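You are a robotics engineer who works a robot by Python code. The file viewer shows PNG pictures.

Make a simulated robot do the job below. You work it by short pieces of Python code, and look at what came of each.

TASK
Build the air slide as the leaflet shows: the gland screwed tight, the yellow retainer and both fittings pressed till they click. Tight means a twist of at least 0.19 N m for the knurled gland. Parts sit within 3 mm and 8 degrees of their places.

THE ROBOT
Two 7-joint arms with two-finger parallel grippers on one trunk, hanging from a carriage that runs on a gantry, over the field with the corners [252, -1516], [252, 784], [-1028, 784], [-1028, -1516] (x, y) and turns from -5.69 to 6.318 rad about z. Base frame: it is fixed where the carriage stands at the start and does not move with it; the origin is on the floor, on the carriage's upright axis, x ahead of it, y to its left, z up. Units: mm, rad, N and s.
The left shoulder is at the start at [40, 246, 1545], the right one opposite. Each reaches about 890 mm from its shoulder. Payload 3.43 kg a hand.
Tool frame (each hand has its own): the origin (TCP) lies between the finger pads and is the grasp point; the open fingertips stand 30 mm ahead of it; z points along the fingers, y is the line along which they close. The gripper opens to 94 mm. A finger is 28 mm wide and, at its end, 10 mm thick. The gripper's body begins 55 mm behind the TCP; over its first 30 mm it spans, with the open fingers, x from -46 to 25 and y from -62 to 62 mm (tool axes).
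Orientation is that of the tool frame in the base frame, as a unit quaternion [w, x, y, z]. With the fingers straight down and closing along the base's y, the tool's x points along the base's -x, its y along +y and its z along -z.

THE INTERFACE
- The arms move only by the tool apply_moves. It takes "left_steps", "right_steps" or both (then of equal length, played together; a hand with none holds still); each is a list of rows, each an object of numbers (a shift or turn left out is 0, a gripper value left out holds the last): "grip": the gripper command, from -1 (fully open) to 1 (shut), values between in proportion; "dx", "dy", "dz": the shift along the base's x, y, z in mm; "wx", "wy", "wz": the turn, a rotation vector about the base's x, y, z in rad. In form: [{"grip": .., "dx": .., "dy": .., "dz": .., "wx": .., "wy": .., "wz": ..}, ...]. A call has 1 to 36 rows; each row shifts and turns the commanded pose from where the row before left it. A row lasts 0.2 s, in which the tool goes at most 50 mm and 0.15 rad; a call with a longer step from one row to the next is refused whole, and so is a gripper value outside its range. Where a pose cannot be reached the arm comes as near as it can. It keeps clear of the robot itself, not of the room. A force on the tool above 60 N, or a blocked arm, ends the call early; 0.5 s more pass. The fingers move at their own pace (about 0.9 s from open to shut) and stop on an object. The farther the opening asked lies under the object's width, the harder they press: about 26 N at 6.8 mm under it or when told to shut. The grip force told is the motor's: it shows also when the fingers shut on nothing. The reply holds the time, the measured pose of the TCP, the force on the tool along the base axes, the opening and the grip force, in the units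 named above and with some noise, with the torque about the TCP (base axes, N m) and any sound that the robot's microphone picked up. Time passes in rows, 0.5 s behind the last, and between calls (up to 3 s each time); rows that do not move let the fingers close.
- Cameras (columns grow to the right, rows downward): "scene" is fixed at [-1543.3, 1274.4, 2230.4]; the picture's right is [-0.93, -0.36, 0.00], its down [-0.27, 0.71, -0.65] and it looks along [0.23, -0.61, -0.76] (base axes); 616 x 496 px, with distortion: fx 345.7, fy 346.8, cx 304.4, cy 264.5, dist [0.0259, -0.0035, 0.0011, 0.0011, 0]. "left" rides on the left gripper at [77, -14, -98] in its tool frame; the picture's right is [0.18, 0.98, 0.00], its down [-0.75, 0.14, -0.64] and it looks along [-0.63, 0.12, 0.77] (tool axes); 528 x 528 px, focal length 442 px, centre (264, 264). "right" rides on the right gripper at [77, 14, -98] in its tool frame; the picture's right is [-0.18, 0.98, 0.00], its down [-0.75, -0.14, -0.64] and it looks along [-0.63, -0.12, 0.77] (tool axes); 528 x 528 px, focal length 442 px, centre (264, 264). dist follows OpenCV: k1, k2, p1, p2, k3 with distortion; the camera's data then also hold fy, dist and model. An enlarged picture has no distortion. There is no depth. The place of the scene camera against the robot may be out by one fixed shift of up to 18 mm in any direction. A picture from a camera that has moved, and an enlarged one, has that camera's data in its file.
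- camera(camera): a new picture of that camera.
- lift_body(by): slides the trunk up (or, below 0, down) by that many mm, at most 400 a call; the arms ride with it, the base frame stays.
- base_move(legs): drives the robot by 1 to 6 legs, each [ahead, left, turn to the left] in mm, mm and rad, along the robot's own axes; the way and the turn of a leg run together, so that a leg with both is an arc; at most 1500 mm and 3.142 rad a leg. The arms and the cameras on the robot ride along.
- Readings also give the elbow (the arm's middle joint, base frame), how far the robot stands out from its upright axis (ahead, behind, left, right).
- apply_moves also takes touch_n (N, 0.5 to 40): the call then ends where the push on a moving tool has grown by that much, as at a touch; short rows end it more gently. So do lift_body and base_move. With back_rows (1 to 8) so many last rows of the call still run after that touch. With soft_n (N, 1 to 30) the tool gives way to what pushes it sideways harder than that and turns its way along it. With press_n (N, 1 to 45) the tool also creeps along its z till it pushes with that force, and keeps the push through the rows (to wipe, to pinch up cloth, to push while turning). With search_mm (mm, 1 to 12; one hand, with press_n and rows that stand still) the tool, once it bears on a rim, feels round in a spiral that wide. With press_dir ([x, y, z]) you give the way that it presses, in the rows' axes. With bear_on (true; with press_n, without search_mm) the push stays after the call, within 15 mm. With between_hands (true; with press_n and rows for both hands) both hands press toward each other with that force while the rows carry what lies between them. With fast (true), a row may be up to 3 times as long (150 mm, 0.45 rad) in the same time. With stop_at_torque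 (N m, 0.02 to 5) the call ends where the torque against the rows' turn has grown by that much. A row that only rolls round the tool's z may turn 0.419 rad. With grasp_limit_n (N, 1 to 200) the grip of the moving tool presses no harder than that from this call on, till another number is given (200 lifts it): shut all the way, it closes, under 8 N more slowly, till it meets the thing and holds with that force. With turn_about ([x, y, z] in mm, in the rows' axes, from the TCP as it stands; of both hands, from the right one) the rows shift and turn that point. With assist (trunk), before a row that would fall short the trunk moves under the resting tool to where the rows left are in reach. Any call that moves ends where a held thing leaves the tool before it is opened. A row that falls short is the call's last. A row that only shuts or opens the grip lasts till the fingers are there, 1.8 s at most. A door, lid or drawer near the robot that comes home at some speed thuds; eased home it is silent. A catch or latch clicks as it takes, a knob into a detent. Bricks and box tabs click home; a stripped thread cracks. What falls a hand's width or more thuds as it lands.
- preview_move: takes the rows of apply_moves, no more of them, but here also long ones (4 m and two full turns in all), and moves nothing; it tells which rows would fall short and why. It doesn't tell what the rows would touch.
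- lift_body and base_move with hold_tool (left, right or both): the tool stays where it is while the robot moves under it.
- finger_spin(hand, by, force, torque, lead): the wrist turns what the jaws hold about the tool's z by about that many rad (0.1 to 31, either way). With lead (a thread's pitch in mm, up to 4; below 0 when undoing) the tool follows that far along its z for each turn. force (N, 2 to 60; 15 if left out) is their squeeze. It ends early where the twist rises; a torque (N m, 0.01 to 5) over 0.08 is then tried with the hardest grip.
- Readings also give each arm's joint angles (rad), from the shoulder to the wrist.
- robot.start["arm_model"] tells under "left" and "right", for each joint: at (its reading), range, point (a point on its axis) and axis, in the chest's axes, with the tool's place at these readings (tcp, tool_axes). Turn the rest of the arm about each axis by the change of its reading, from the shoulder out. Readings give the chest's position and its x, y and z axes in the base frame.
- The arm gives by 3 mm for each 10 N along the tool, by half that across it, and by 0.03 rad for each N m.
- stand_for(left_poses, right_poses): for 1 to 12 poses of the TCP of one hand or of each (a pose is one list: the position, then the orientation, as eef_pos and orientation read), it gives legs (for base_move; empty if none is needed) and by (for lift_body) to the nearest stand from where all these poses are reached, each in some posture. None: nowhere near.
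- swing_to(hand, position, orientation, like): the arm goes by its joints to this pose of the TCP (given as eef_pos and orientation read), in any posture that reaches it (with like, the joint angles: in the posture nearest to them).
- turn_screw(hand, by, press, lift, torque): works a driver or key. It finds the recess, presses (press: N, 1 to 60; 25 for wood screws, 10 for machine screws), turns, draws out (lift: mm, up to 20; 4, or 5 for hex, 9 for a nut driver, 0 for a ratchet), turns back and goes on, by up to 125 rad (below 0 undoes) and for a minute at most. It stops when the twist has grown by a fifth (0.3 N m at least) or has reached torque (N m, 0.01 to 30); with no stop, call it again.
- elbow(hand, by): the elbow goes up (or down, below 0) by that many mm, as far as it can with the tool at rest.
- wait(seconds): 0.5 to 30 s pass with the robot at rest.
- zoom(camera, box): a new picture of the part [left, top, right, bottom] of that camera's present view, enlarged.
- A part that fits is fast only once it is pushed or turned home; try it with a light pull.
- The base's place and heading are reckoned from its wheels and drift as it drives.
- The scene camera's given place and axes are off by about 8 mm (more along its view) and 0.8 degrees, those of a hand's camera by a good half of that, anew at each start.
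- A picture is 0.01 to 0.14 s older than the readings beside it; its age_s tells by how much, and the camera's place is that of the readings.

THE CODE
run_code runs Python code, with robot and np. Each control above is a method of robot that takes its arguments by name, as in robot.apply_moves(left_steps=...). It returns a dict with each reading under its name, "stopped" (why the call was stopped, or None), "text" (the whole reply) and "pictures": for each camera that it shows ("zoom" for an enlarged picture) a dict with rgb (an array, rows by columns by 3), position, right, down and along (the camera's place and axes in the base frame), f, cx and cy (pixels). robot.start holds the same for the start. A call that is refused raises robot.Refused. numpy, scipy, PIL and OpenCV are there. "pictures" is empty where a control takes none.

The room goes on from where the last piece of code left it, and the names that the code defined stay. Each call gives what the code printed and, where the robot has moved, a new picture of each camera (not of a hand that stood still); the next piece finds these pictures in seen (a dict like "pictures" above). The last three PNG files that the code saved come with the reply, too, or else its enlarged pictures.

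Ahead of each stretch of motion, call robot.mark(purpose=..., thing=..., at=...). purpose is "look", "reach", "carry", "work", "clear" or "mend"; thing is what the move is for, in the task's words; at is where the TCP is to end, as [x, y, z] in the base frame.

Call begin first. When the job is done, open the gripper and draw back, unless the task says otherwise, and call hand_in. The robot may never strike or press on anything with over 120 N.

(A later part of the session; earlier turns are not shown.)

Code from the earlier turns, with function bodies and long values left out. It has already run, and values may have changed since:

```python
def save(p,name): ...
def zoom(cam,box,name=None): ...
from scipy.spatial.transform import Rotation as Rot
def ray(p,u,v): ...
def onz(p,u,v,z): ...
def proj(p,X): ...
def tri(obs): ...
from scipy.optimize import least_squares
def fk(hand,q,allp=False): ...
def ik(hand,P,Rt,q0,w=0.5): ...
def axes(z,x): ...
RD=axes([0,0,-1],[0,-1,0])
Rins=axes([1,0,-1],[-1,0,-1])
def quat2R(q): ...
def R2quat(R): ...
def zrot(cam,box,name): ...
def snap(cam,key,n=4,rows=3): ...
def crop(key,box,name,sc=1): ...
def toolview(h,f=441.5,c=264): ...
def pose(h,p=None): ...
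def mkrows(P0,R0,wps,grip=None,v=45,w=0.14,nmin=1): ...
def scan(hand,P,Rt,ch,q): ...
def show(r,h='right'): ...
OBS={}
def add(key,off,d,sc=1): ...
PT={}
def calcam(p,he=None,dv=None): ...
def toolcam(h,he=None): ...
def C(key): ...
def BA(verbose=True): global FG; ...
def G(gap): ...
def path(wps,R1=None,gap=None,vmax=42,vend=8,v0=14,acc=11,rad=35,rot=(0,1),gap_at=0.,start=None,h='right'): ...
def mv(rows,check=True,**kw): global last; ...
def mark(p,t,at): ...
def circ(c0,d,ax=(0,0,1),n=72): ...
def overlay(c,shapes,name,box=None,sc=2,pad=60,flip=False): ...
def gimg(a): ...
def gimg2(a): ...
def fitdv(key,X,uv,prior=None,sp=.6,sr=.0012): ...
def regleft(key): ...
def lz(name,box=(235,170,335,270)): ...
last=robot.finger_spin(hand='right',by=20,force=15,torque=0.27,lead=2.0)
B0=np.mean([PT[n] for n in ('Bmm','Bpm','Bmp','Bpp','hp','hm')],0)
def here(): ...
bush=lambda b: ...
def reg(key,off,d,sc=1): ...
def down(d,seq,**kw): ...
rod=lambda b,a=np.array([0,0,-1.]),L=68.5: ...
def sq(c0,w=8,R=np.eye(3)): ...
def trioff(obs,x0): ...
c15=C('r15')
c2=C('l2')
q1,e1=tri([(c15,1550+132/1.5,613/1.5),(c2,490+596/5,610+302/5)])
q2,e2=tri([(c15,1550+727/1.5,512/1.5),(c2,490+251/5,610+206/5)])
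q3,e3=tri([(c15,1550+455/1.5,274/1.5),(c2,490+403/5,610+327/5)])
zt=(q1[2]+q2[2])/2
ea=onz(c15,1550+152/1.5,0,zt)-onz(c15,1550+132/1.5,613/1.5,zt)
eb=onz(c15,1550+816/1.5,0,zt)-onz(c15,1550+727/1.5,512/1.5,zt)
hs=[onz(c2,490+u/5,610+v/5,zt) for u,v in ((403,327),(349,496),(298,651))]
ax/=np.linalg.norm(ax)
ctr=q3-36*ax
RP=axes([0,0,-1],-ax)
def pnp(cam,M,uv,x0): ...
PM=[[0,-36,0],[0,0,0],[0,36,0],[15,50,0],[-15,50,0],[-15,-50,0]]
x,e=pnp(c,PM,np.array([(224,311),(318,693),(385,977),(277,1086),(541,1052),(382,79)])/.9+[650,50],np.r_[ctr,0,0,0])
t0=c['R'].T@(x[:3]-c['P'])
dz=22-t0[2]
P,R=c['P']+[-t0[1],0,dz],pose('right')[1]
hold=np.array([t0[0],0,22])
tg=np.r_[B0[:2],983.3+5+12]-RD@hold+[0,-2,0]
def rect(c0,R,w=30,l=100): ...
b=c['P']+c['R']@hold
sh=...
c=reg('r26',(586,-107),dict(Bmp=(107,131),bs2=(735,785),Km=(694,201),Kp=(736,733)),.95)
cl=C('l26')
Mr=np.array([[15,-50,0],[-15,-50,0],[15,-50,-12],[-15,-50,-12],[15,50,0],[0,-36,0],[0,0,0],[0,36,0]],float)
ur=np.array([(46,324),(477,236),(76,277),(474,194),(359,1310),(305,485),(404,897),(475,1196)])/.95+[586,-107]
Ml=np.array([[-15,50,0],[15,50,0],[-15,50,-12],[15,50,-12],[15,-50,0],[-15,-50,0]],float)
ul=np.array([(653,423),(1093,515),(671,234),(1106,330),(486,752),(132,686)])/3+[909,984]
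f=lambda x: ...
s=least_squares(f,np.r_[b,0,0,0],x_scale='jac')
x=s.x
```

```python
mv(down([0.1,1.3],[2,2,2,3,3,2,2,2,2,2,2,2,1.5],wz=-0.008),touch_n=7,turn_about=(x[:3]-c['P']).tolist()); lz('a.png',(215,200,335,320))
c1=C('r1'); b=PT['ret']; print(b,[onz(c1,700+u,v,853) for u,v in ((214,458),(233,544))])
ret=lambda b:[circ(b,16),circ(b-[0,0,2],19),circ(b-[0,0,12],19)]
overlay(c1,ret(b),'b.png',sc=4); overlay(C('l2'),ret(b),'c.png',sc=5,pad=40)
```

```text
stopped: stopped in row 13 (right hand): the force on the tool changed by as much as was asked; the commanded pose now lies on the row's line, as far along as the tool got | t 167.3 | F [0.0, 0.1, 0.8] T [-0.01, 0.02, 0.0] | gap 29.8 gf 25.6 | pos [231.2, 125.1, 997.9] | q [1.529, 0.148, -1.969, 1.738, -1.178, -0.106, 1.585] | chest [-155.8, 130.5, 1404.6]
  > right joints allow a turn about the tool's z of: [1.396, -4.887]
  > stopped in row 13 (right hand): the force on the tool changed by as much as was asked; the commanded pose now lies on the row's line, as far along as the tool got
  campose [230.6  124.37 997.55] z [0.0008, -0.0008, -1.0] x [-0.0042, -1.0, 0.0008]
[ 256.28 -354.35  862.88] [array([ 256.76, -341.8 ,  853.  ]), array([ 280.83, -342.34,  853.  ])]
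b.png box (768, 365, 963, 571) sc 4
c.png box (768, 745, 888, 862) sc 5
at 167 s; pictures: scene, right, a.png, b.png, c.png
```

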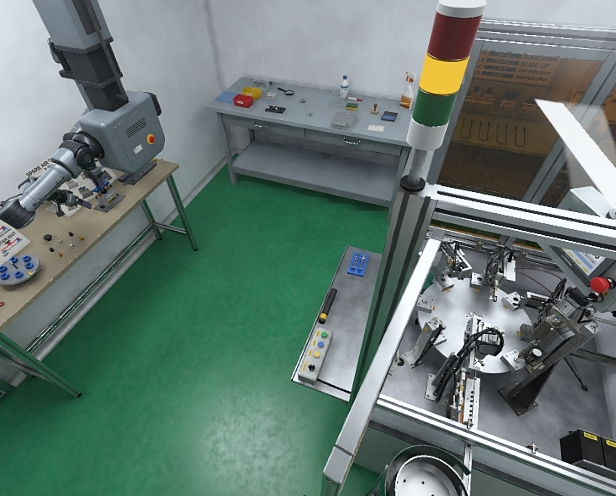

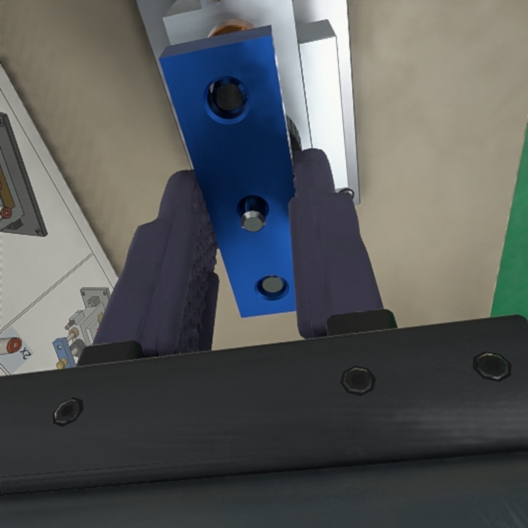

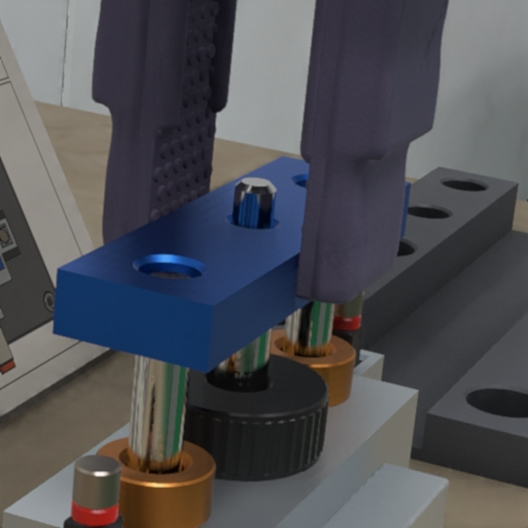

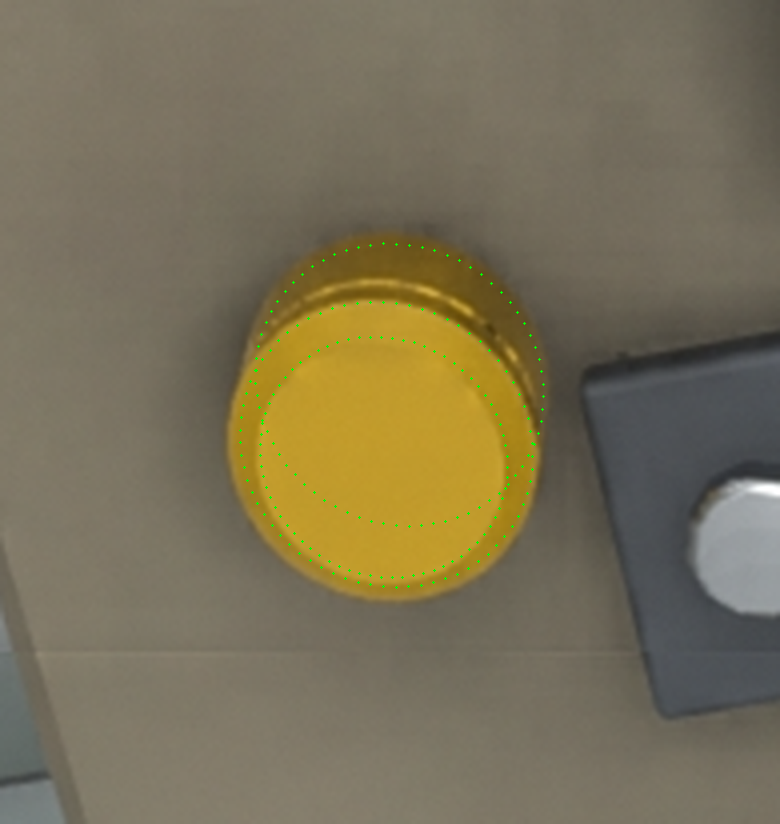

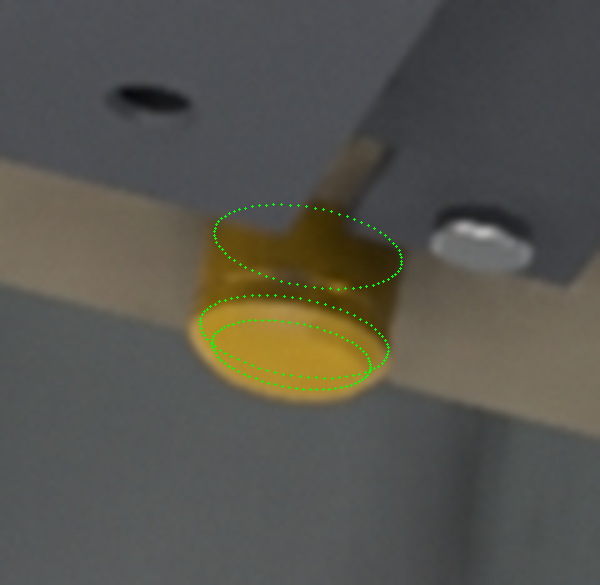

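```python
PT['ret']=tri([(c1,768+381/4,365+463/4),(C('l2'),768+290/5,745+367/5)])[0]; b=PT['ret']; print(b)
P,R=here()
mark('clear','blue plate',P+[0,0,32]); mv([{'grip':G(42)}],check=False)
tg=np.r_[b[:2]+[0,-2.5],887]
mark('reach','yellow retainer',tg)
mv(path([P+[0,0,40],[238,20,1030],np.r_[tg[:2],945],tg+[0,2,0]],RD,gap=36,gap_at=.4,rad=18,start=(P,R),vend=4))
snap('right','r27'); c=C('r27'); print(c['R'].T@(b-c['P']))
ret=lambda b:[circ(b,16),circ(b-[0,0,2],20),circ(b-[0,0,14],20)]
overlay(c,ret(b)+[np.array([PT[n] for n in ('Lmm','Hmm','Ls1','Hmp','H1')])],'a.png',sc=0.9); lz('b.png',(215,190,345,320))
```

```text
[ 256.2  -354.38  864.12]
stopped: None | t 168.1 | F [-0.2, -0.5, 0.6] T [0.01, -0.02, 0.0] | gap 41.7 gf 0.1 | pos [231.2, 125.1, 997.9] | q [1.529, 0.148, -1.97, 1.738, -1.178, -0.106, 1.585] | chest [-155.8, 130.5, 1404.7]
  > left_mean force: [0.13, 0.09, 0.16]
  > right_mean force: [-0.02, -0.36, 0.11]
  > right joints allow a turn about the tool's z of: [1.396, -4.887]
  campose [230.62 124.36 997.45] z [0.0009, -0.0008, -1.0] x [-0.0043, -1.0, 0.0008]
stopped: None | t 171.9 | F [0.0, -0.3, 0.1] T [-0.03, 0.0, -0.01] | gap 35.7 gf 0.0 | pos [258.7, -356.1, 888.1] | q [1.37, 1.087, -2.152, 1.436, -0.808, 0.002, 0.384] | chest [-155.8, 130.6, 1405.0]
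  > right joints allow a turn about the tool's z of: [2.793, -3.491]
  campose [ 259.07 -356.27  887.48] z [-0.0007, 0.0011, -1.0] x [-0.0056, -1.0, -0.0011]
[-1.85  2.86 23.36]
a.png box (333, 591, 1656, 1473) sc 0.9
at 172 s; pictures: scene, right, a.png, b.png
```

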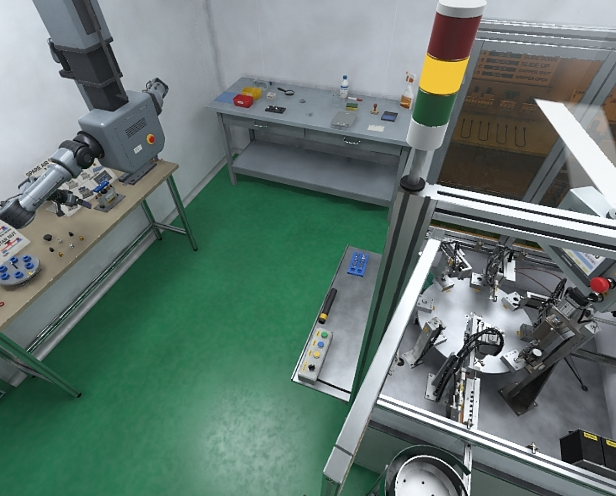

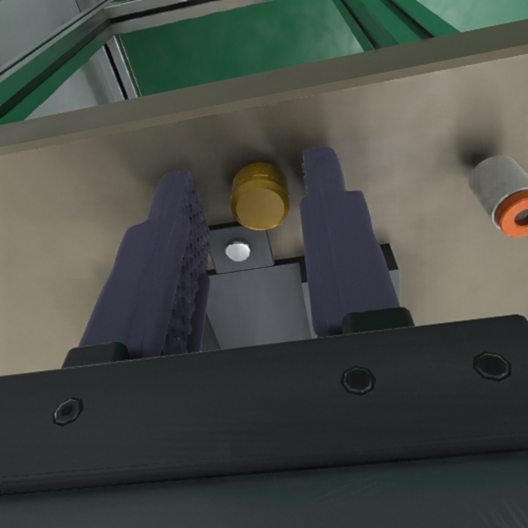

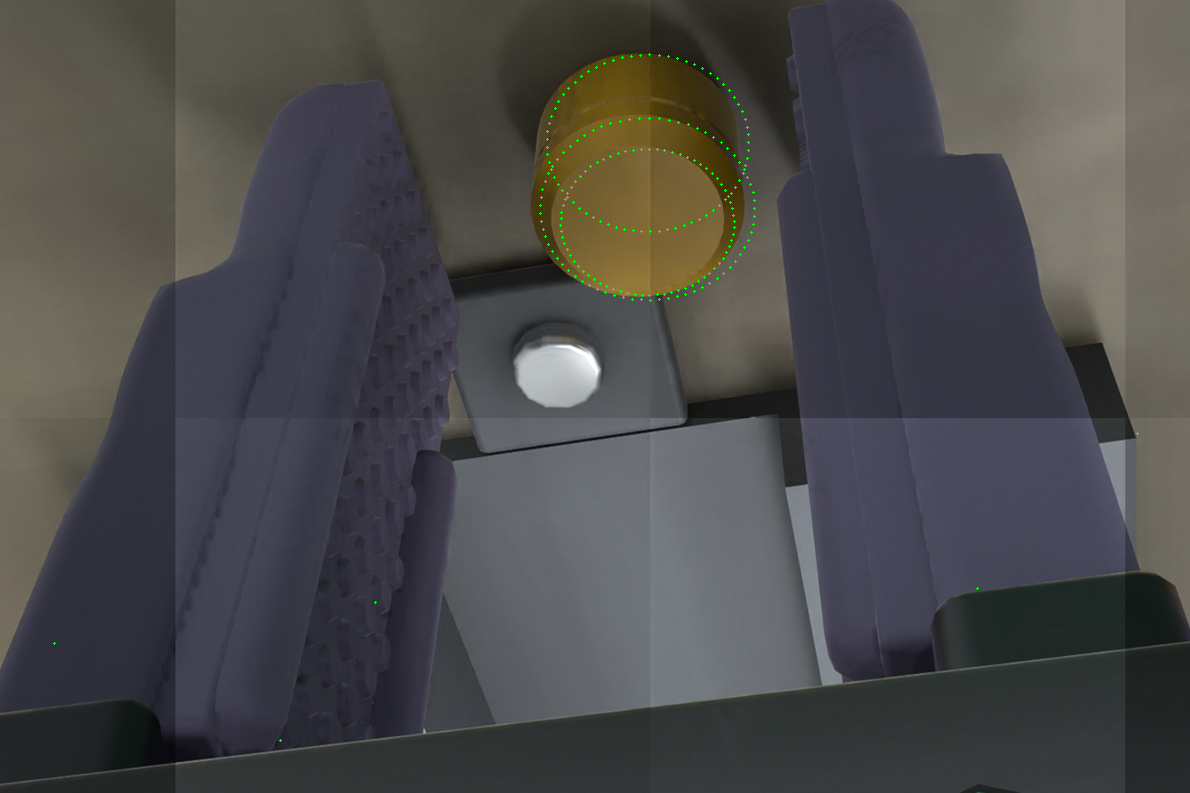

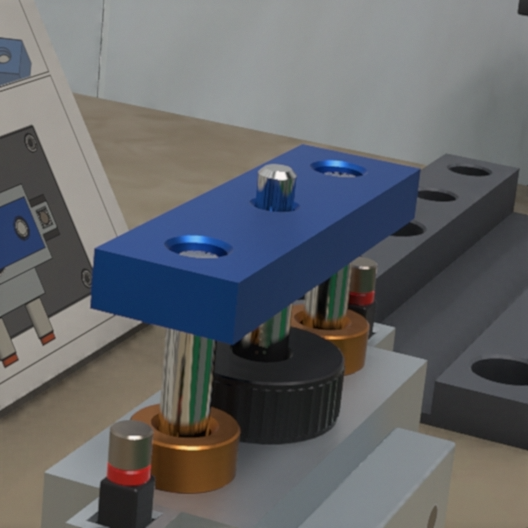

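```python
c=reg('r27',(333,591),dict(ret=(638,221),sB=(557,376),Lmm=(1136,437)),.9); t0=c['R'].T@(b-c['P']); print(t0,c['P'])
dz=21-t0[2]; assert -4<dz<0
mv([{'dx':float(-t0[1]),'dz':float(dz)},{'grip':1.0}],check=False); assert 17<last['right_finger_gap']<21
P,R=c['P']+[-t0[1],0,dz],pose('right')[1]; hold=np.array([t0[0],0,21]); TIP=np.array([231.35,124.3,984.]); tg=TIP+[0,0,5+14]-RD@hold+[0,-1,0]
mark('carry','yellow retainer onto the piston rod',tg-[0,0,13])
mv(path([P+[0,0,75],[235,20,1042],np.r_[tg[:2],1042],tg],RD,start=(P,R),rad=25,vend=5))
snap('right','r28'); snap('left','l28'); regleft('l28'); c=C('r28')
b=c['P']+c['R']@hold; sh=ret(b)+[circ(TIP,5.6),circ(TIP-[0,0,8],11)]
overlay(c,sh+[rect(TIP-[0,0,8],RD),np.array([PT[n] for n in ('Bmp','bs2','Km')])],'a.png',sc=1.1,pad=50); overlay(C('l28'),sh,'b.png',sc=4,pad=50)
```

```text
r27 dv [-0.6   1.55 -2.04] [-0.32 -0.04  0.28] res [3.7 1.4 0.6]
[-0.32  2.25 21.32] [ 258.46 -354.72  885.43]
stopped: None | t 172.7 | F [0.6, -0.4, 1.0] T [0.01, -0.02, 0.0] | gap 18.7 gf 25.9 | pos [256.4, -356.8, 886.8] | q [1.37, 1.094, -2.152, 1.447, -0.806, -0.005, 0.384] | chest [-155.8, 130.5, 1405.0]
  > right joints allow a turn about the tool's z of: [2.793, -3.491]
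  campose [ 254.13 -356.79  887.82] z [-0.0014, 0.0018, -1.0] x [-0.0047, -1.0, -0.0018]
stopped: None | t 176.3 | F [-0.4, 0.4, 0.0] T [0.03, -0.02, -0.01] | gap 18.6 gf 25.9 | pos [229.6, 121.3, 1026.6] | q [1.595, 0.161, -1.965, 1.794, -1.185, -0.061, 1.616] | chest [-155.9, 130.0, 1406.3]
  > right joints allow a turn about the tool's z of: [1.396, -4.887]
  campose [ 229.77  120.57 1025.79] z [0.0004, -0.0002, -1.0] x [-0.0005, -1.0, 0.0002]
l28 dv [-0.5  -1.05  0.84] [-0.23  0.98 -0.54] res [0.4 0.4 0.5 0.6 0.4 0.9 0.1 0.1 0.5 0.5]
a.png box (647, 3, 1400, 1165) sc 1.1
b.png box (988, 1020, 1188, 1270) sc 4
at 176 s; pictures: scene, right, a.png, b.png
```

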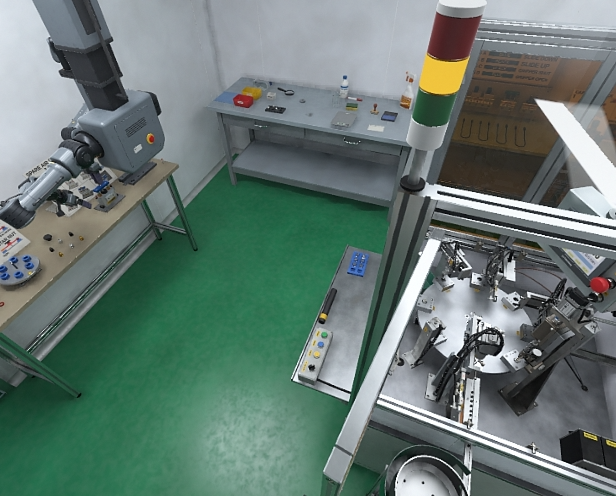

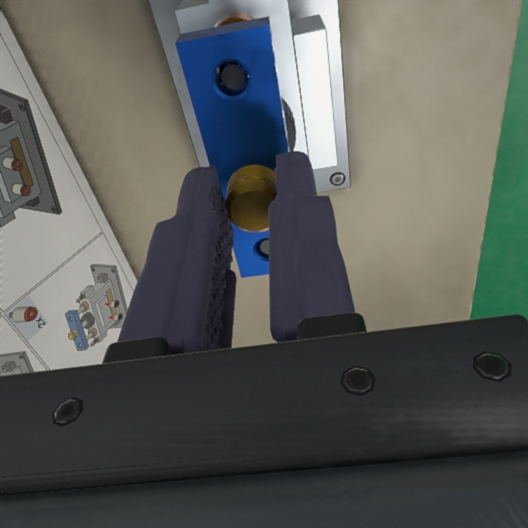

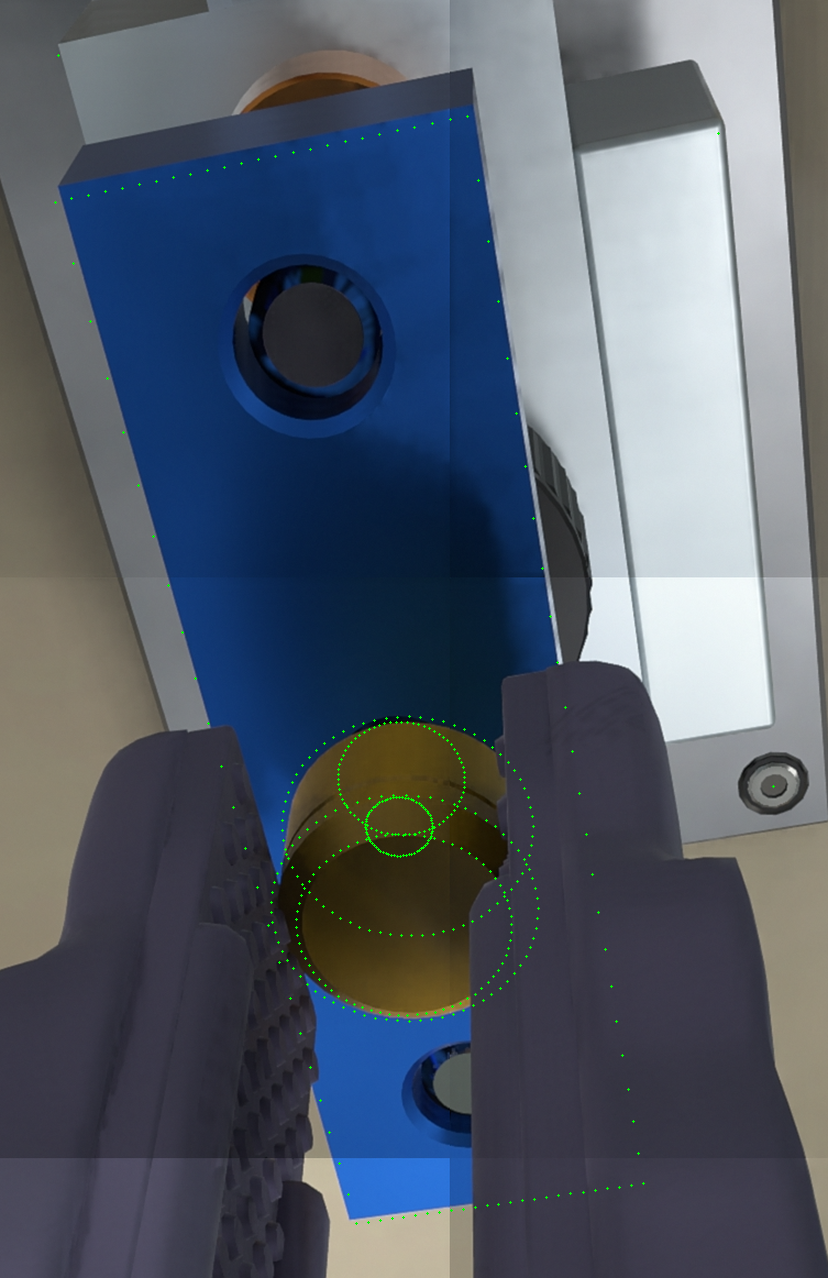

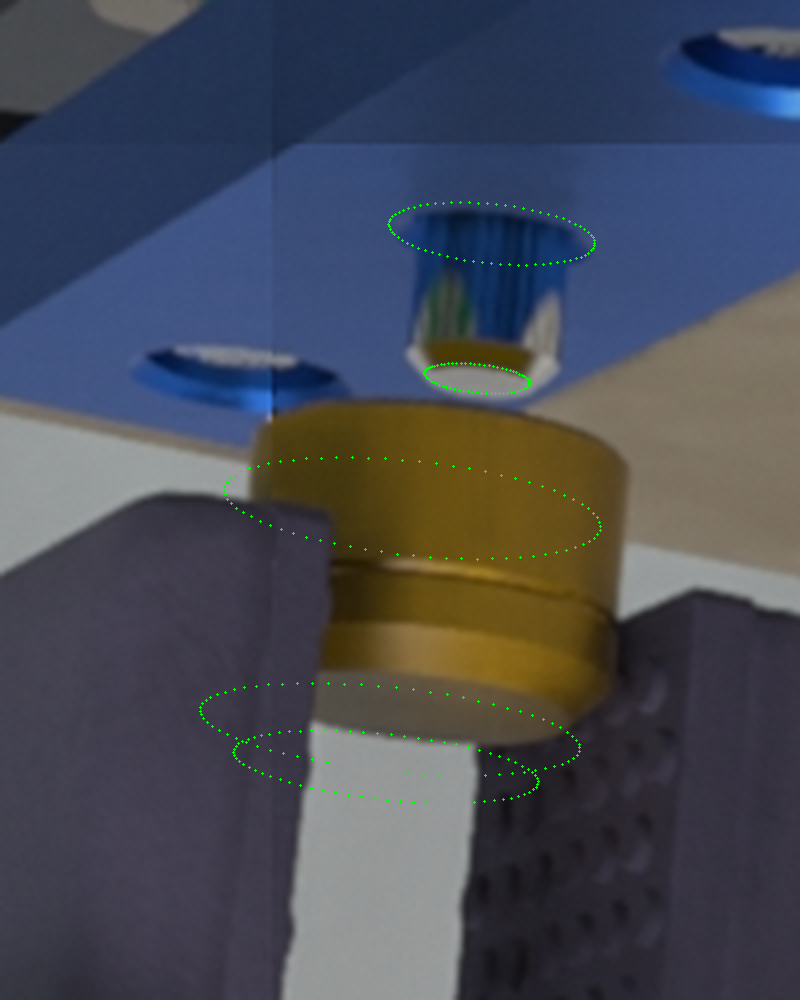

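```python
c=reg('r28',(647,3),dict(Bmp=(58,44),Km=(721,123),bs2=(773,785)),1.1); cl=C('l28')
t,e=tri([(c,647+405/1.1,3+927/1.1),(cl,988+415/4,1020+709/4)]); print(t,e,c['R'].T@(t-c['P']))
b=t+14*c['R'][:,2]; TIP=np.array([231.4,124.4,984.]); d=TIP-b; print(d)
overlay(c,ret(t)+[circ(TIP-[0,36,8],13)],'a.png',sc=1.3,pad=50); overlay(cl,ret(t)+[circ(TIP,5.6)],'b.png',sc=4,pad=30)
```

```text
r28 dv [ 0.26  1.   -0.45] [-0.53  0.37  1.13] res [0.4 0.6 2.2]
[ 230.23  123.25 1002.  ] [0.09, 0.09] [-1.69 -0.2  23.34]
[ 1.17  1.16 -4.  ]
a.png box (794, 187, 1185, 978) sc 1.3
b.png box (1015, 1080, 1175, 1236) sc 4
at 176 s; pictures: a.png, b.png
```

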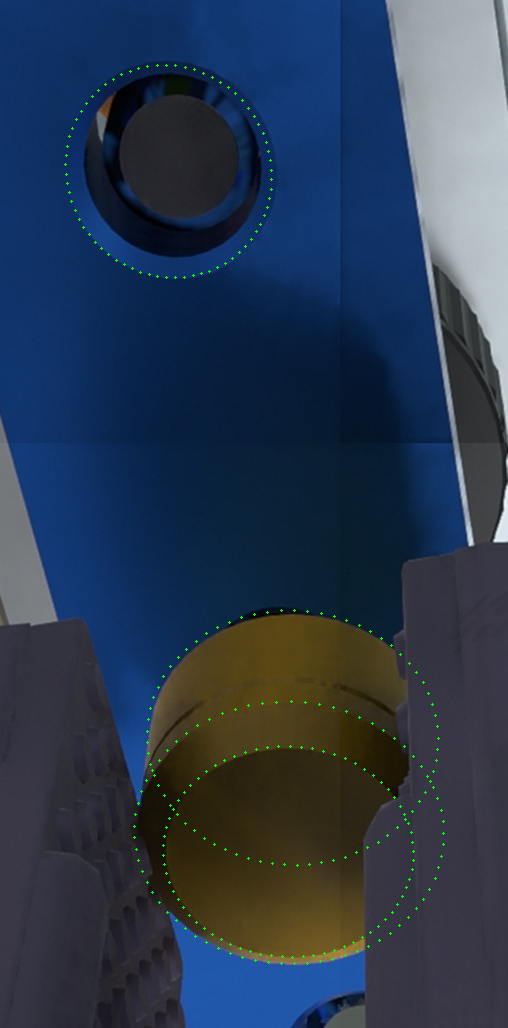

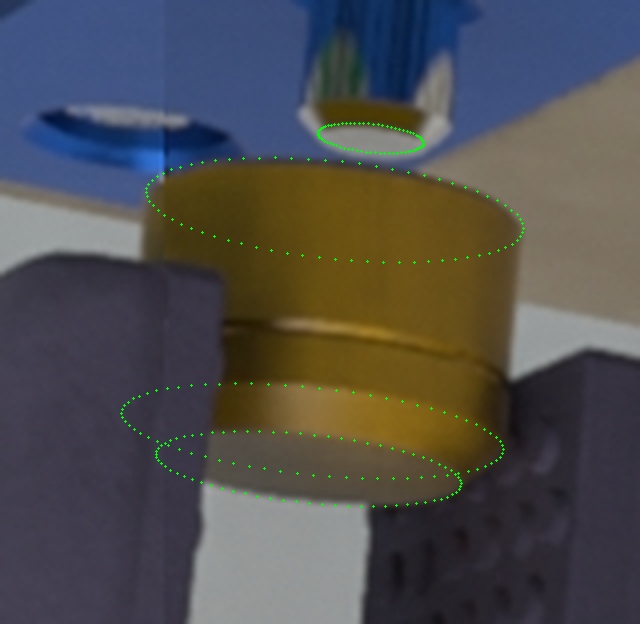

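```python
mv(down(d,[1.5,1.5,1.5,1.5,1.5,1.5,1.5,1.5,1.5]),touch_n=6); lz('a.png',(225,235,315,325))
```

```text
stopped: stopped in row 9 (right hand): the force on the tool changed by as much as was asked; the commanded pose now lies on the row's line, as far along as the tool got | t 178.5 | F [-0.6, -0.2, 0.7] T [-0.04, 0.03, 0.01] | gap 18.6 gf 26.0 | pos [233.0, 123.2, 1016.2] | q [1.574, 0.152, -1.974, 1.77, -1.175, -0.073, 1.6] | chest [-155.8, 130.0, 1406.3]
  > right joints allow a turn about the tool's z of: [1.396, -4.887]
  > stopped in row 9 (right hand): the force on the tool changed by as much as was asked; the commanded pose now lies on the row's line, as far along as the tool got
  campose [ 232.13  121.24 1016.03] z [0.0007, -0.001, -1.0] x [0.0031, -1.0, 0.001]
at 179 s; pictures: scene, right, a.png
```

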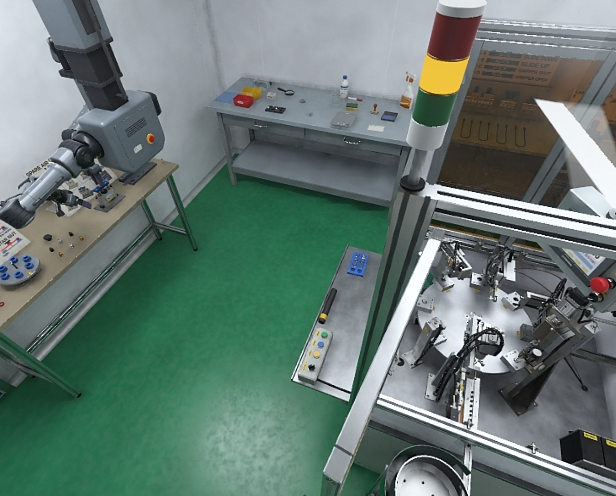

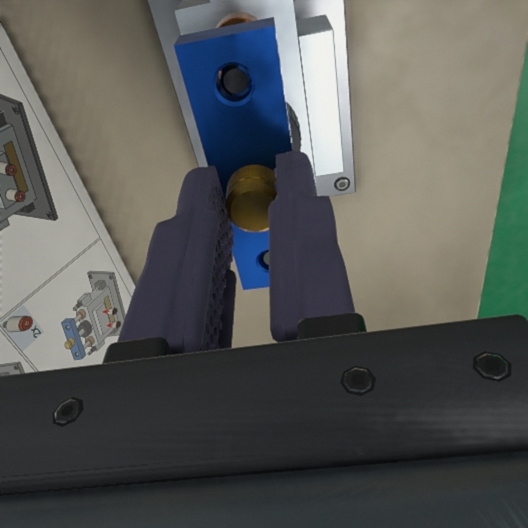

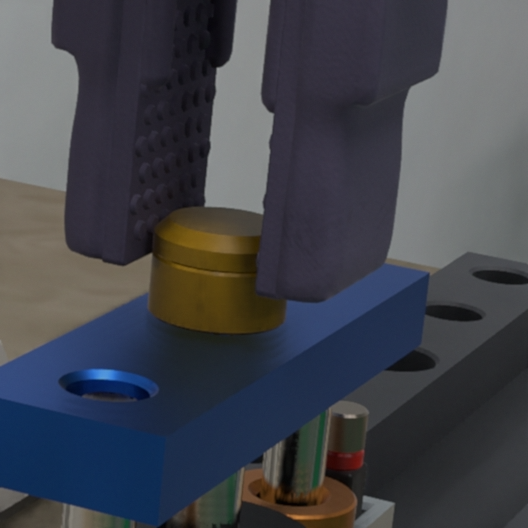

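```python
mark('work','press the yellow retainer till it clicks',[231.4,122.7,1013])
mv([{} for i in range(7)],press_n=25,check=False); lz('a.png',(225,235,315,325))
```

```text
stopped: None | t 180.3 | F [-2.7, -2.4, 17.6] T [0.02, 0.11, -0.04] | gap 19.1 gf 26.2 | pos [233.3, 123.6, 1007.7] | q [1.555, 0.145, -1.983, 1.751, -1.166, -0.084, 1.587] | chest [-155.5, 129.8, 1406.3]
  > left_mean force: [0.05, 0.04, -0.06]
  > right_mean force: [-2.82, -2.28, 16.36]
  > right joints allow a turn about the tool's z of: [1.396, -4.887]
  > heard: snap
  campose [ 231.6  124.5 1005.9] z [-0.003, -0.0008, -1.0] x [0.0053, -1.0, 0.0007]
at 180 s; pictures: scene, right, a.png
```

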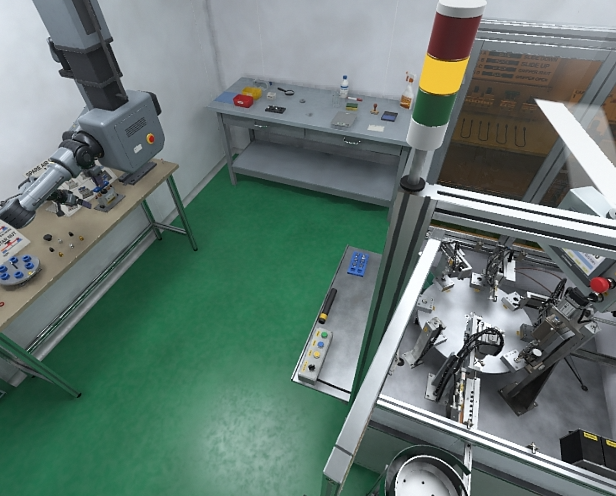

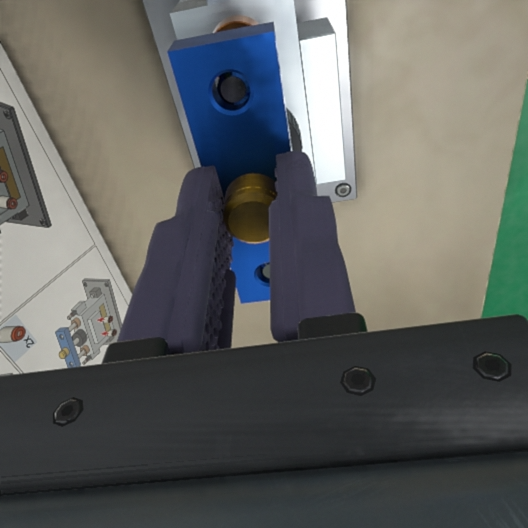

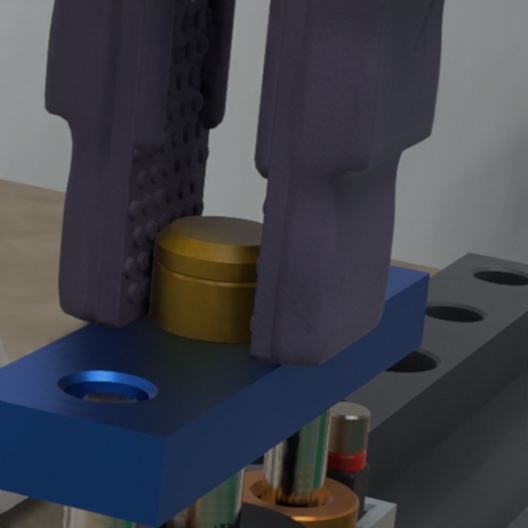

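```python
last=robot.wait(seconds=0.5); show(last); Fz=last['right_mean force'][2]
up=max(Fz,0)*0.3+2.2
mark('work','light pull on the yellow retainer',[231.6,123.7,1009])
mv([dict(dx=-0.4,dy=-0.3,dz=up/3),dict(dz=up/3),dict(dz=up/3),{},{}],check=False); lz('a.png',(225,235,315,325))
```

```text
stopped: None | t 180.8 | F [-2.9, -2.8, 18.7] T [-0.02, 0.1, 0.03] | gap 19.0 gf 25.5 | pos [233.4, 123.6, 1007.6] | q [1.555, 0.145, -1.983, 1.751, -1.166, -0.086, 1.587] | chest [-155.5, 129.8, 1406.3]
  > left_mean force: [0.09, 0.34, -0.07]
  > right_mean force: [-2.81, -2.31, 17.56]
  campose [ 231.61  124.4  1005.82] z [-0.0021, -0.0007, -1.0] x [0.005, -1.0, 0.0007]
stopped: None | t 181.8 | F [1.2, 0.3, -1.4] T [0.03, -0.02, 0.0] | gap 19.0 gf 26.4 | pos [233.0, 123.4, 1007.7] | q [1.557, 0.148, -1.981, 1.754, -1.166, -0.089, 1.59] | chest [-155.8, 130.1, 1406.2]
  > left_mean force: [0.06, -0.22, 0.02]
  > right_mean force: [0.25, 0.24, -0.45]
  > right joints allow a turn about the tool's z of: [1.396, -4.887]
  campose [ 231.11  122.75 1007.45] z [0.0014, 0.0029, -1.0] x [0.0043, -1.0, -0.0029]
at 182 s; pictures: scene, a.png
```

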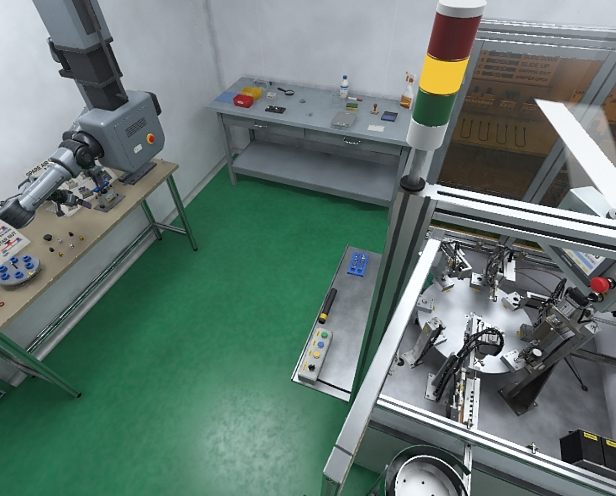

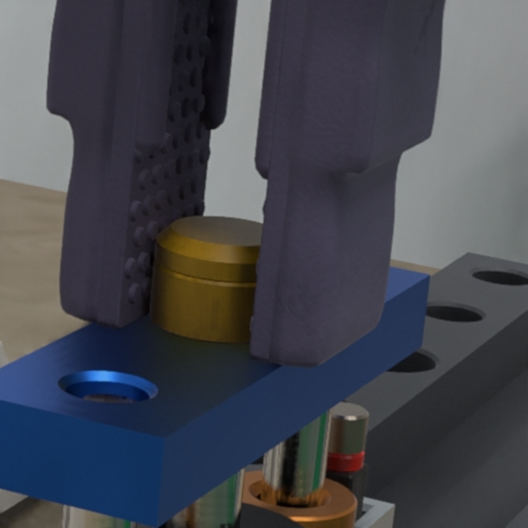

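```python
mv([dict(dz=1.3),dict(dz=1.2),{},{}],check=False); lz('a.png',(225,235,315,325))
```

```text
stopped: None | t 182.7 | F [-0.5, 0.5, -1.8] T [-0.03, 0.05, -0.04] | gap 19.0 gf 25.5 | pos [232.9, 123.3, 1010.0] | q [1.56, 0.148, -1.977, 1.756, -1.171, -0.082, 1.592] | chest [-155.9, 130.1, 1406.3]
  > left_mean force: [-0.39, 0.29, -0.46]
  > right_mean force: [-0.11, -0.05, -1.92]
  > right joints allow a turn about the tool's z of: [1.396, -4.887]
  campose [ 231.23  123.58 1010.06] z [0.0007, -0.0006, -1.0] x [0.003, -1.0, 0.0006]
at 183 s; pictures: scene, right, a.png
```

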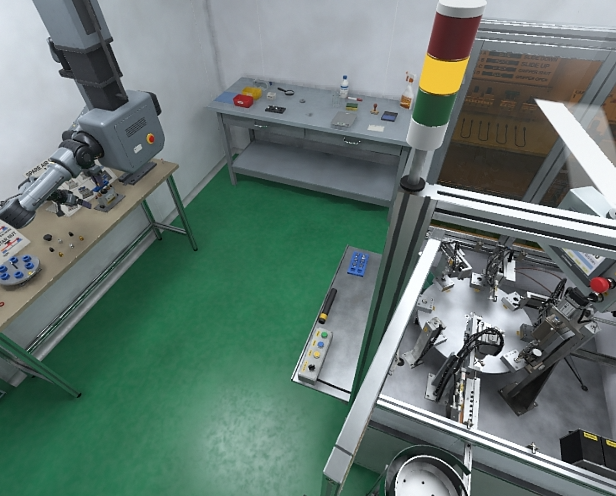

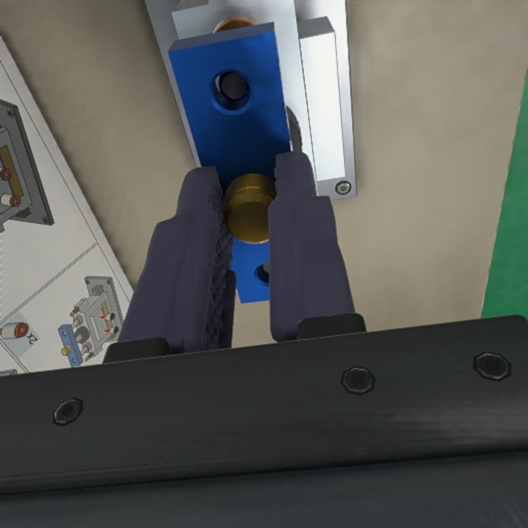

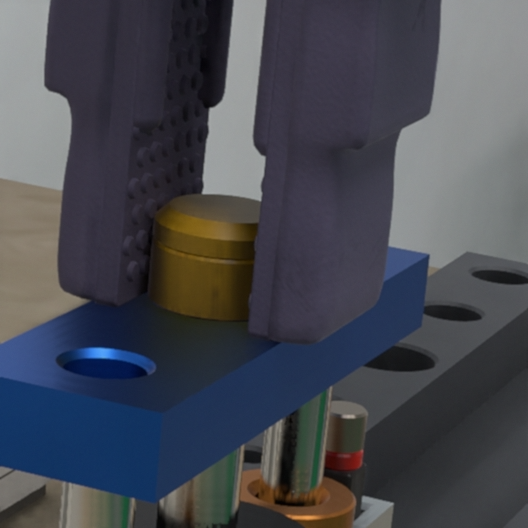

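```python
mv([dict(dz=-1.6),dict(dz=-1.6),{},{}],check=False)
mark('clear','yellow retainer',[231.4,123.5,1040]); mv([{'grip':G(36)}],check=False); lz('a.png',(225,235,315,325))
c1=C('r1'); c2=C('l2')
F1=tri([(c1,950+369,850+350),(c2,480+886,918)]); print(F1, onz(c1,950+369,850+350,884.2),PT['fit2'])
F1=onz(c1,950+369,850+350,884.2); F2=PT['fit2'].copy()
def fitting(t,a=np.array([0,0,-1.])): return [circ(t,12.4,a,40),circ(t+4.5*a,15,a,40),circ(t+23.5*a,15,a,40),circ(t+33.5*a,6,a,24)]
overlay(C('r27'),fitting(F2),'b.png',box=(1750,500,2112,1000),sc=2); overlay(C('l3'),fitting(F2),'c.png',sc=6,pad=25)
```

```text
stopped: None | t 183.6 | F [0.0, -0.4, -0.4] T [-0.02, 0.0, -0.05] | gap 19.0 gf 26.4 | pos [233.2, 123.1, 1006.3] | q [1.555, 0.147, -1.981, 1.752, -1.168, -0.089, 1.588] | chest [-155.8, 130.1, 1406.3]
  > left_mean force: [-0.28, -0.3, 0.05]
  > right_mean force: [-0.44, 0.09, -0.34]
  > right joints allow a turn about the tool's z of: [1.396, -4.887]
  campose [ 232.93  122.94 1006.71] z [0.0006, 0.0, -1.0] x [0.0029, -1.0, -0.0]
stopped: None | t 184.4 | F [0.2, 0.3, -0.9] T [0.0, 0.01, 0.03] | gap 35.9 gf 0.2 | pos [233.2, 123.1, 1006.4] | q [1.555, 0.147, -1.981, 1.752, -1.168, -0.089, 1.588] | chest [-155.8, 130.1, 1406.3]
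  > left_mean force: [0.19, 0.05, -0.17]
  > right_mean force: [-0.2, -0.23, -0.32]
  > right joints allow a turn about the tool's z of: [1.396, -4.887]
  campose [ 232.93  123.06 1006.82] z [0.0006, 0.0002, -1.0] x [0.003, -1.0, -0.0002]
(array([ 516.24, -262.7 ,  885.5 ]), [0.62, 0.62]) [ 518.44 -262.63  884.2 ] [ 180.48 -350.46  884.37]
b.png box (1750, 500, 2112, 1000) sc 2
c.png box (576, 1003, 667, 1128) sc 6
at 184 s; pictures: scene, right, a.png, b.png, c.png
```

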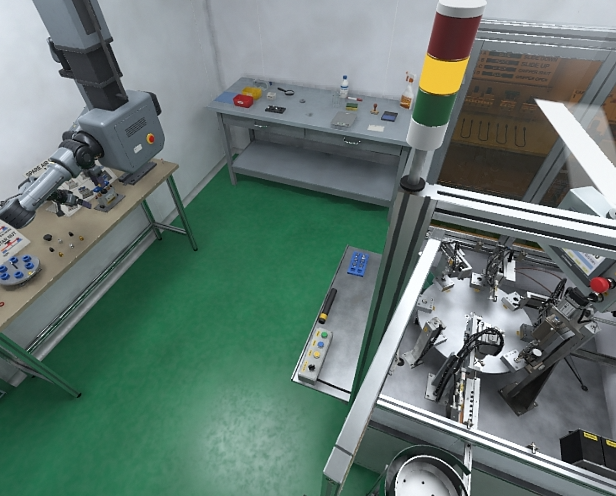

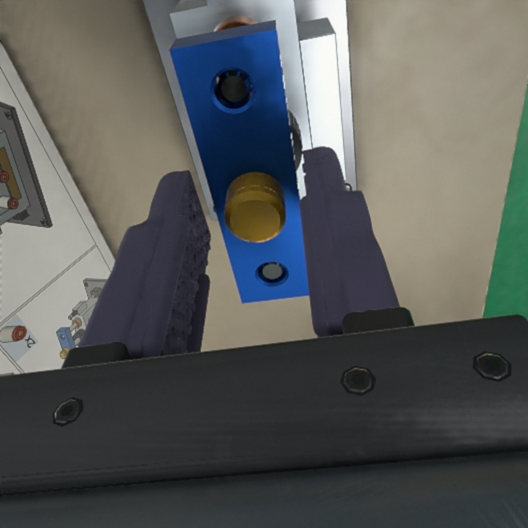

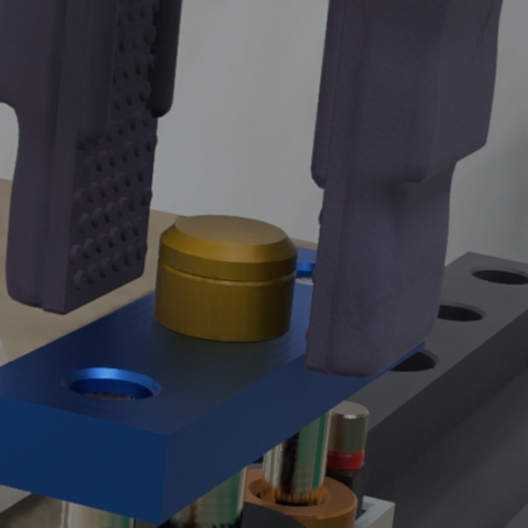

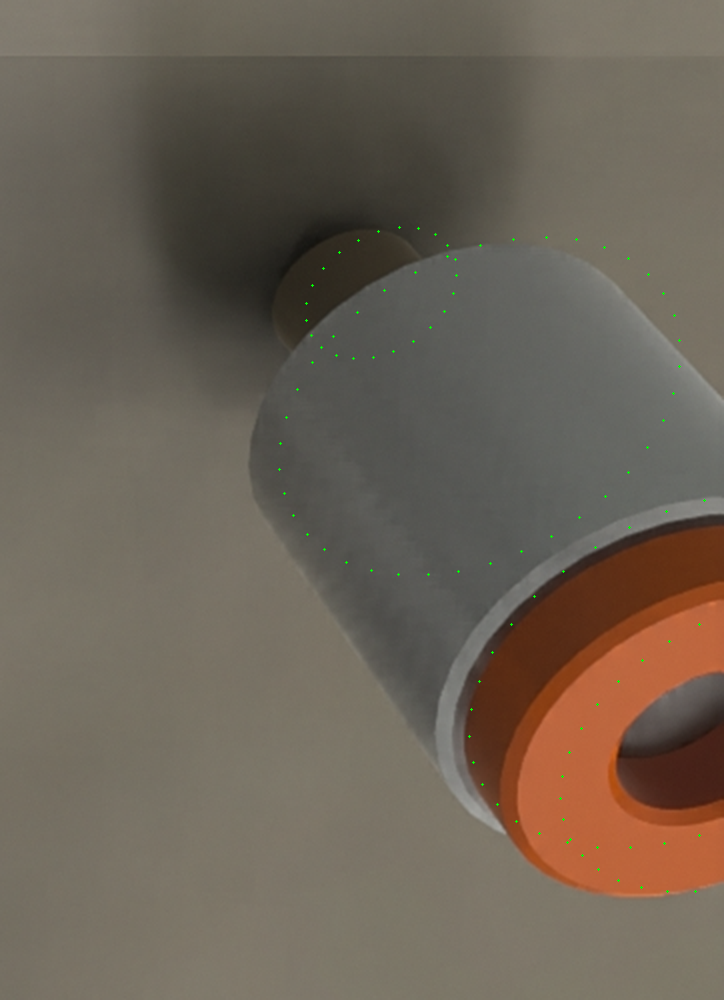

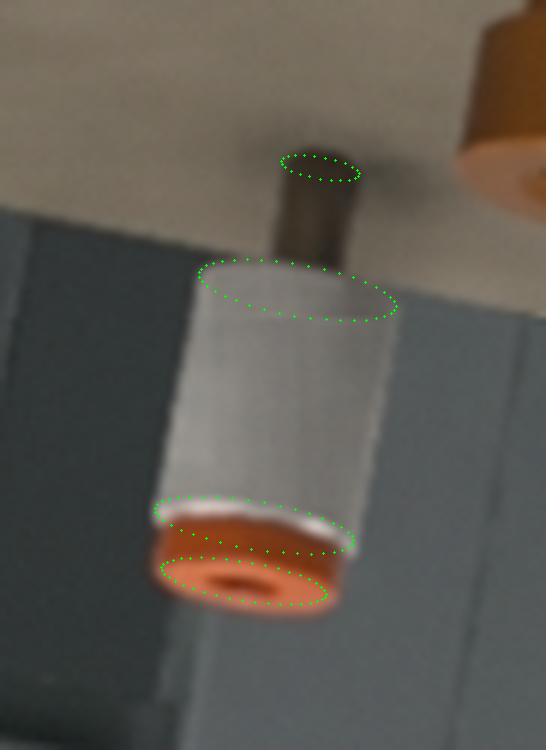

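```python
def Rpick(psi,t=45):
    h=np.array([np.cos(np.radians(psi)),np.sin(np.radians(psi)),0]); t=np.radians(t); return axes(h*np.sin(t)-np.array([0,0,np.cos(t)]),h)
CN=np.array([-14,0,30.])
def prev(wps):
    P,R=pose('right'); rows=mkrows(P,R,wps,v=1000,w=1.5); return len(rows),robot.preview_move(right_steps=rows)['text']
P,R=here(); PORT={'m':np.array([194.0,105.3,905.2]),'p':np.array([194.0,143.3,905.2])}
Pi=PORT['m']-[4.5,0,0]-Rins@CN; print(Pi)
for name,F in (('F2',F2),('F1',F1)):
    for psi in (-90,-60,-40,-20):
        Rp=Rpick(psi); Pp=np.r_[F[:2],864.5]-Rp@CN
        w=[(P+[0,0,35],R),([250,-160,1030],R),(Pp+[0,0,50],Rp),(Pp,Rp)]
        print(name,psi,prev(w)); print('      ',prev(w+[(Pp+[0,0,70],Rp),([110,-60,970],Rins),(Pi-[40,0,0],Rins),(Pi+[8,0,0],Rins),(Pi+[8,38,0],Rins)]))
```

```text
[158.39 105.3  916.51]
F2 -90 (4, 'every row is in reach')
       (10, 'every row is in reach')
F2 -60 (4, 'every row is in reach')
       (10, 'every row is in reach')
F2 -40 (4, 'every row is in reach')
       (10, 'every row is in reach')
F2 -20 (4, 'every row is in reach')
       (10, 'every row is in reach')
F1 -90 (4, 'right hand would fall short: row 3, 4 (row 3: joint 3 at its end (1 is at the shoulder); short by 55.0 mm and 0.157 rad; the last pose is in reach with the trunk moved by -100.0 mm; with assist the robot looks for a place from which the rows are in reach)')
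       (10, 'right hand would fall short: row 3, 4, 5, 6, 7 (row 3: joint 3 at its end (1 is at the shoulder); short by 55.0 mm and 0.157 rad; another posture of the arm reaches the last pose; with assist the robot looks for a place from which the rows are in reach)')
F1 -60 (4, 'every row is in reach')
       (10, 'every row is in reach')
F1 -40 (4, 'every row is in reach')
       (10, 'every row is in reach')
F1 -20 (4, 'every row is in reach')
       (10, 'every row is in reach')
at 184 s; pictures: scene
```

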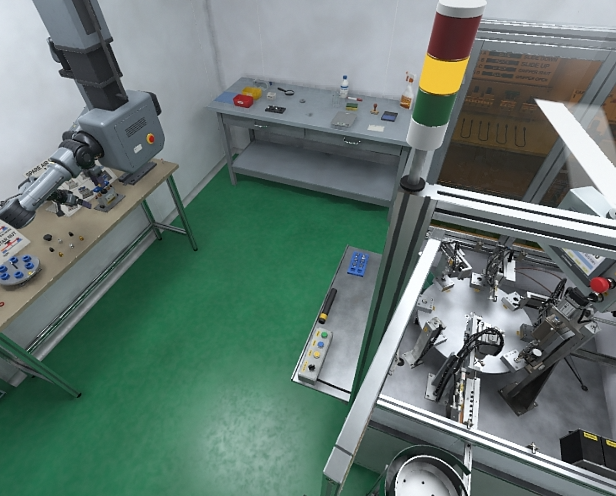

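```python
Rp2=Rpick(-90); Pp2=np.r_[F2[:2],864.5]-Rp2@CN; Rp1=Rpick(-35); Pp1=np.r_[517,-262.6,864.5]-Rp1@CN
ins=lambda dy:[([110,-40,970],Rins),(Pi+[-40,dy,0],Rins),(Pi+[8,dy,0],Rins),(Pi+[-40,dy,20],Rins)]
w=[(P+[0,0,35],R),(Pp2+[0,0,60],Rp2),(Pp2,Rp2),(Pp2+[0,0,70],Rp2)]+ins(0)+[([130,-20,970],Rins),(Pp1+[0,0,60],Rp1),(Pp1,Rp1),(Pp1+[0,0,60],Rp1)]+ins(38)
print(prev(w))
tg=Pp2+[0,0,24]
mark('reach','first fitting',Pp2)
mv(path([P+[0,0,38],[222,30,1040],tg+[0,0,45],tg+[-0.5,2,0]],Rp2,gap=34,rad=18,rot=(.2,.85),start=(P,R),vend=5))
snap('right','r29'); c=C('r29'); F2[2]=885
def fitting(t,a=np.array([0,0,-1.])): return [circ(t,13,a,40),circ(t,6.4,a,24),circ(t+5.3*a,15,a,40),circ(t+24.7*a,15,a,40),circ(t+34.7*a,6,a,24)]
overlay(c,fitting(F2),'a.png',sc=2,pad=130)
```

```text
(19, 'right hand would fall short: row 16 (row 16: joint 3, 5 at its end (1 is at the shoulder); short by 58.0 mm and 0.349 rad; another posture of the arm reaches the last pose; with assist the robot looks for a place from which the rows are in reach)')
stopped: None | t 188.0 | F [-0.6, 0.4, -1.2] T [-0.03, -0.01, -0.01] | gap 35.9 gf 0.0 | pos [178.5, -339.1, 919.4] | q [1.457, 0.635, -2.536, 1.737, -1.339, -0.552, 1.337] | chest [-155.8, 130.0, 1406.3]
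  > right joints allow a turn about the tool's z of: [1.571, -4.363]
  campose [ 177.56 -339.03  919.58] z [-0.002, -0.7092, -0.705] x [0.0006, -0.705, 0.7092]
a.png box (821, 727, 1255, 1162) sc 2
at 188 s; pictures: scene, right, a.png
```

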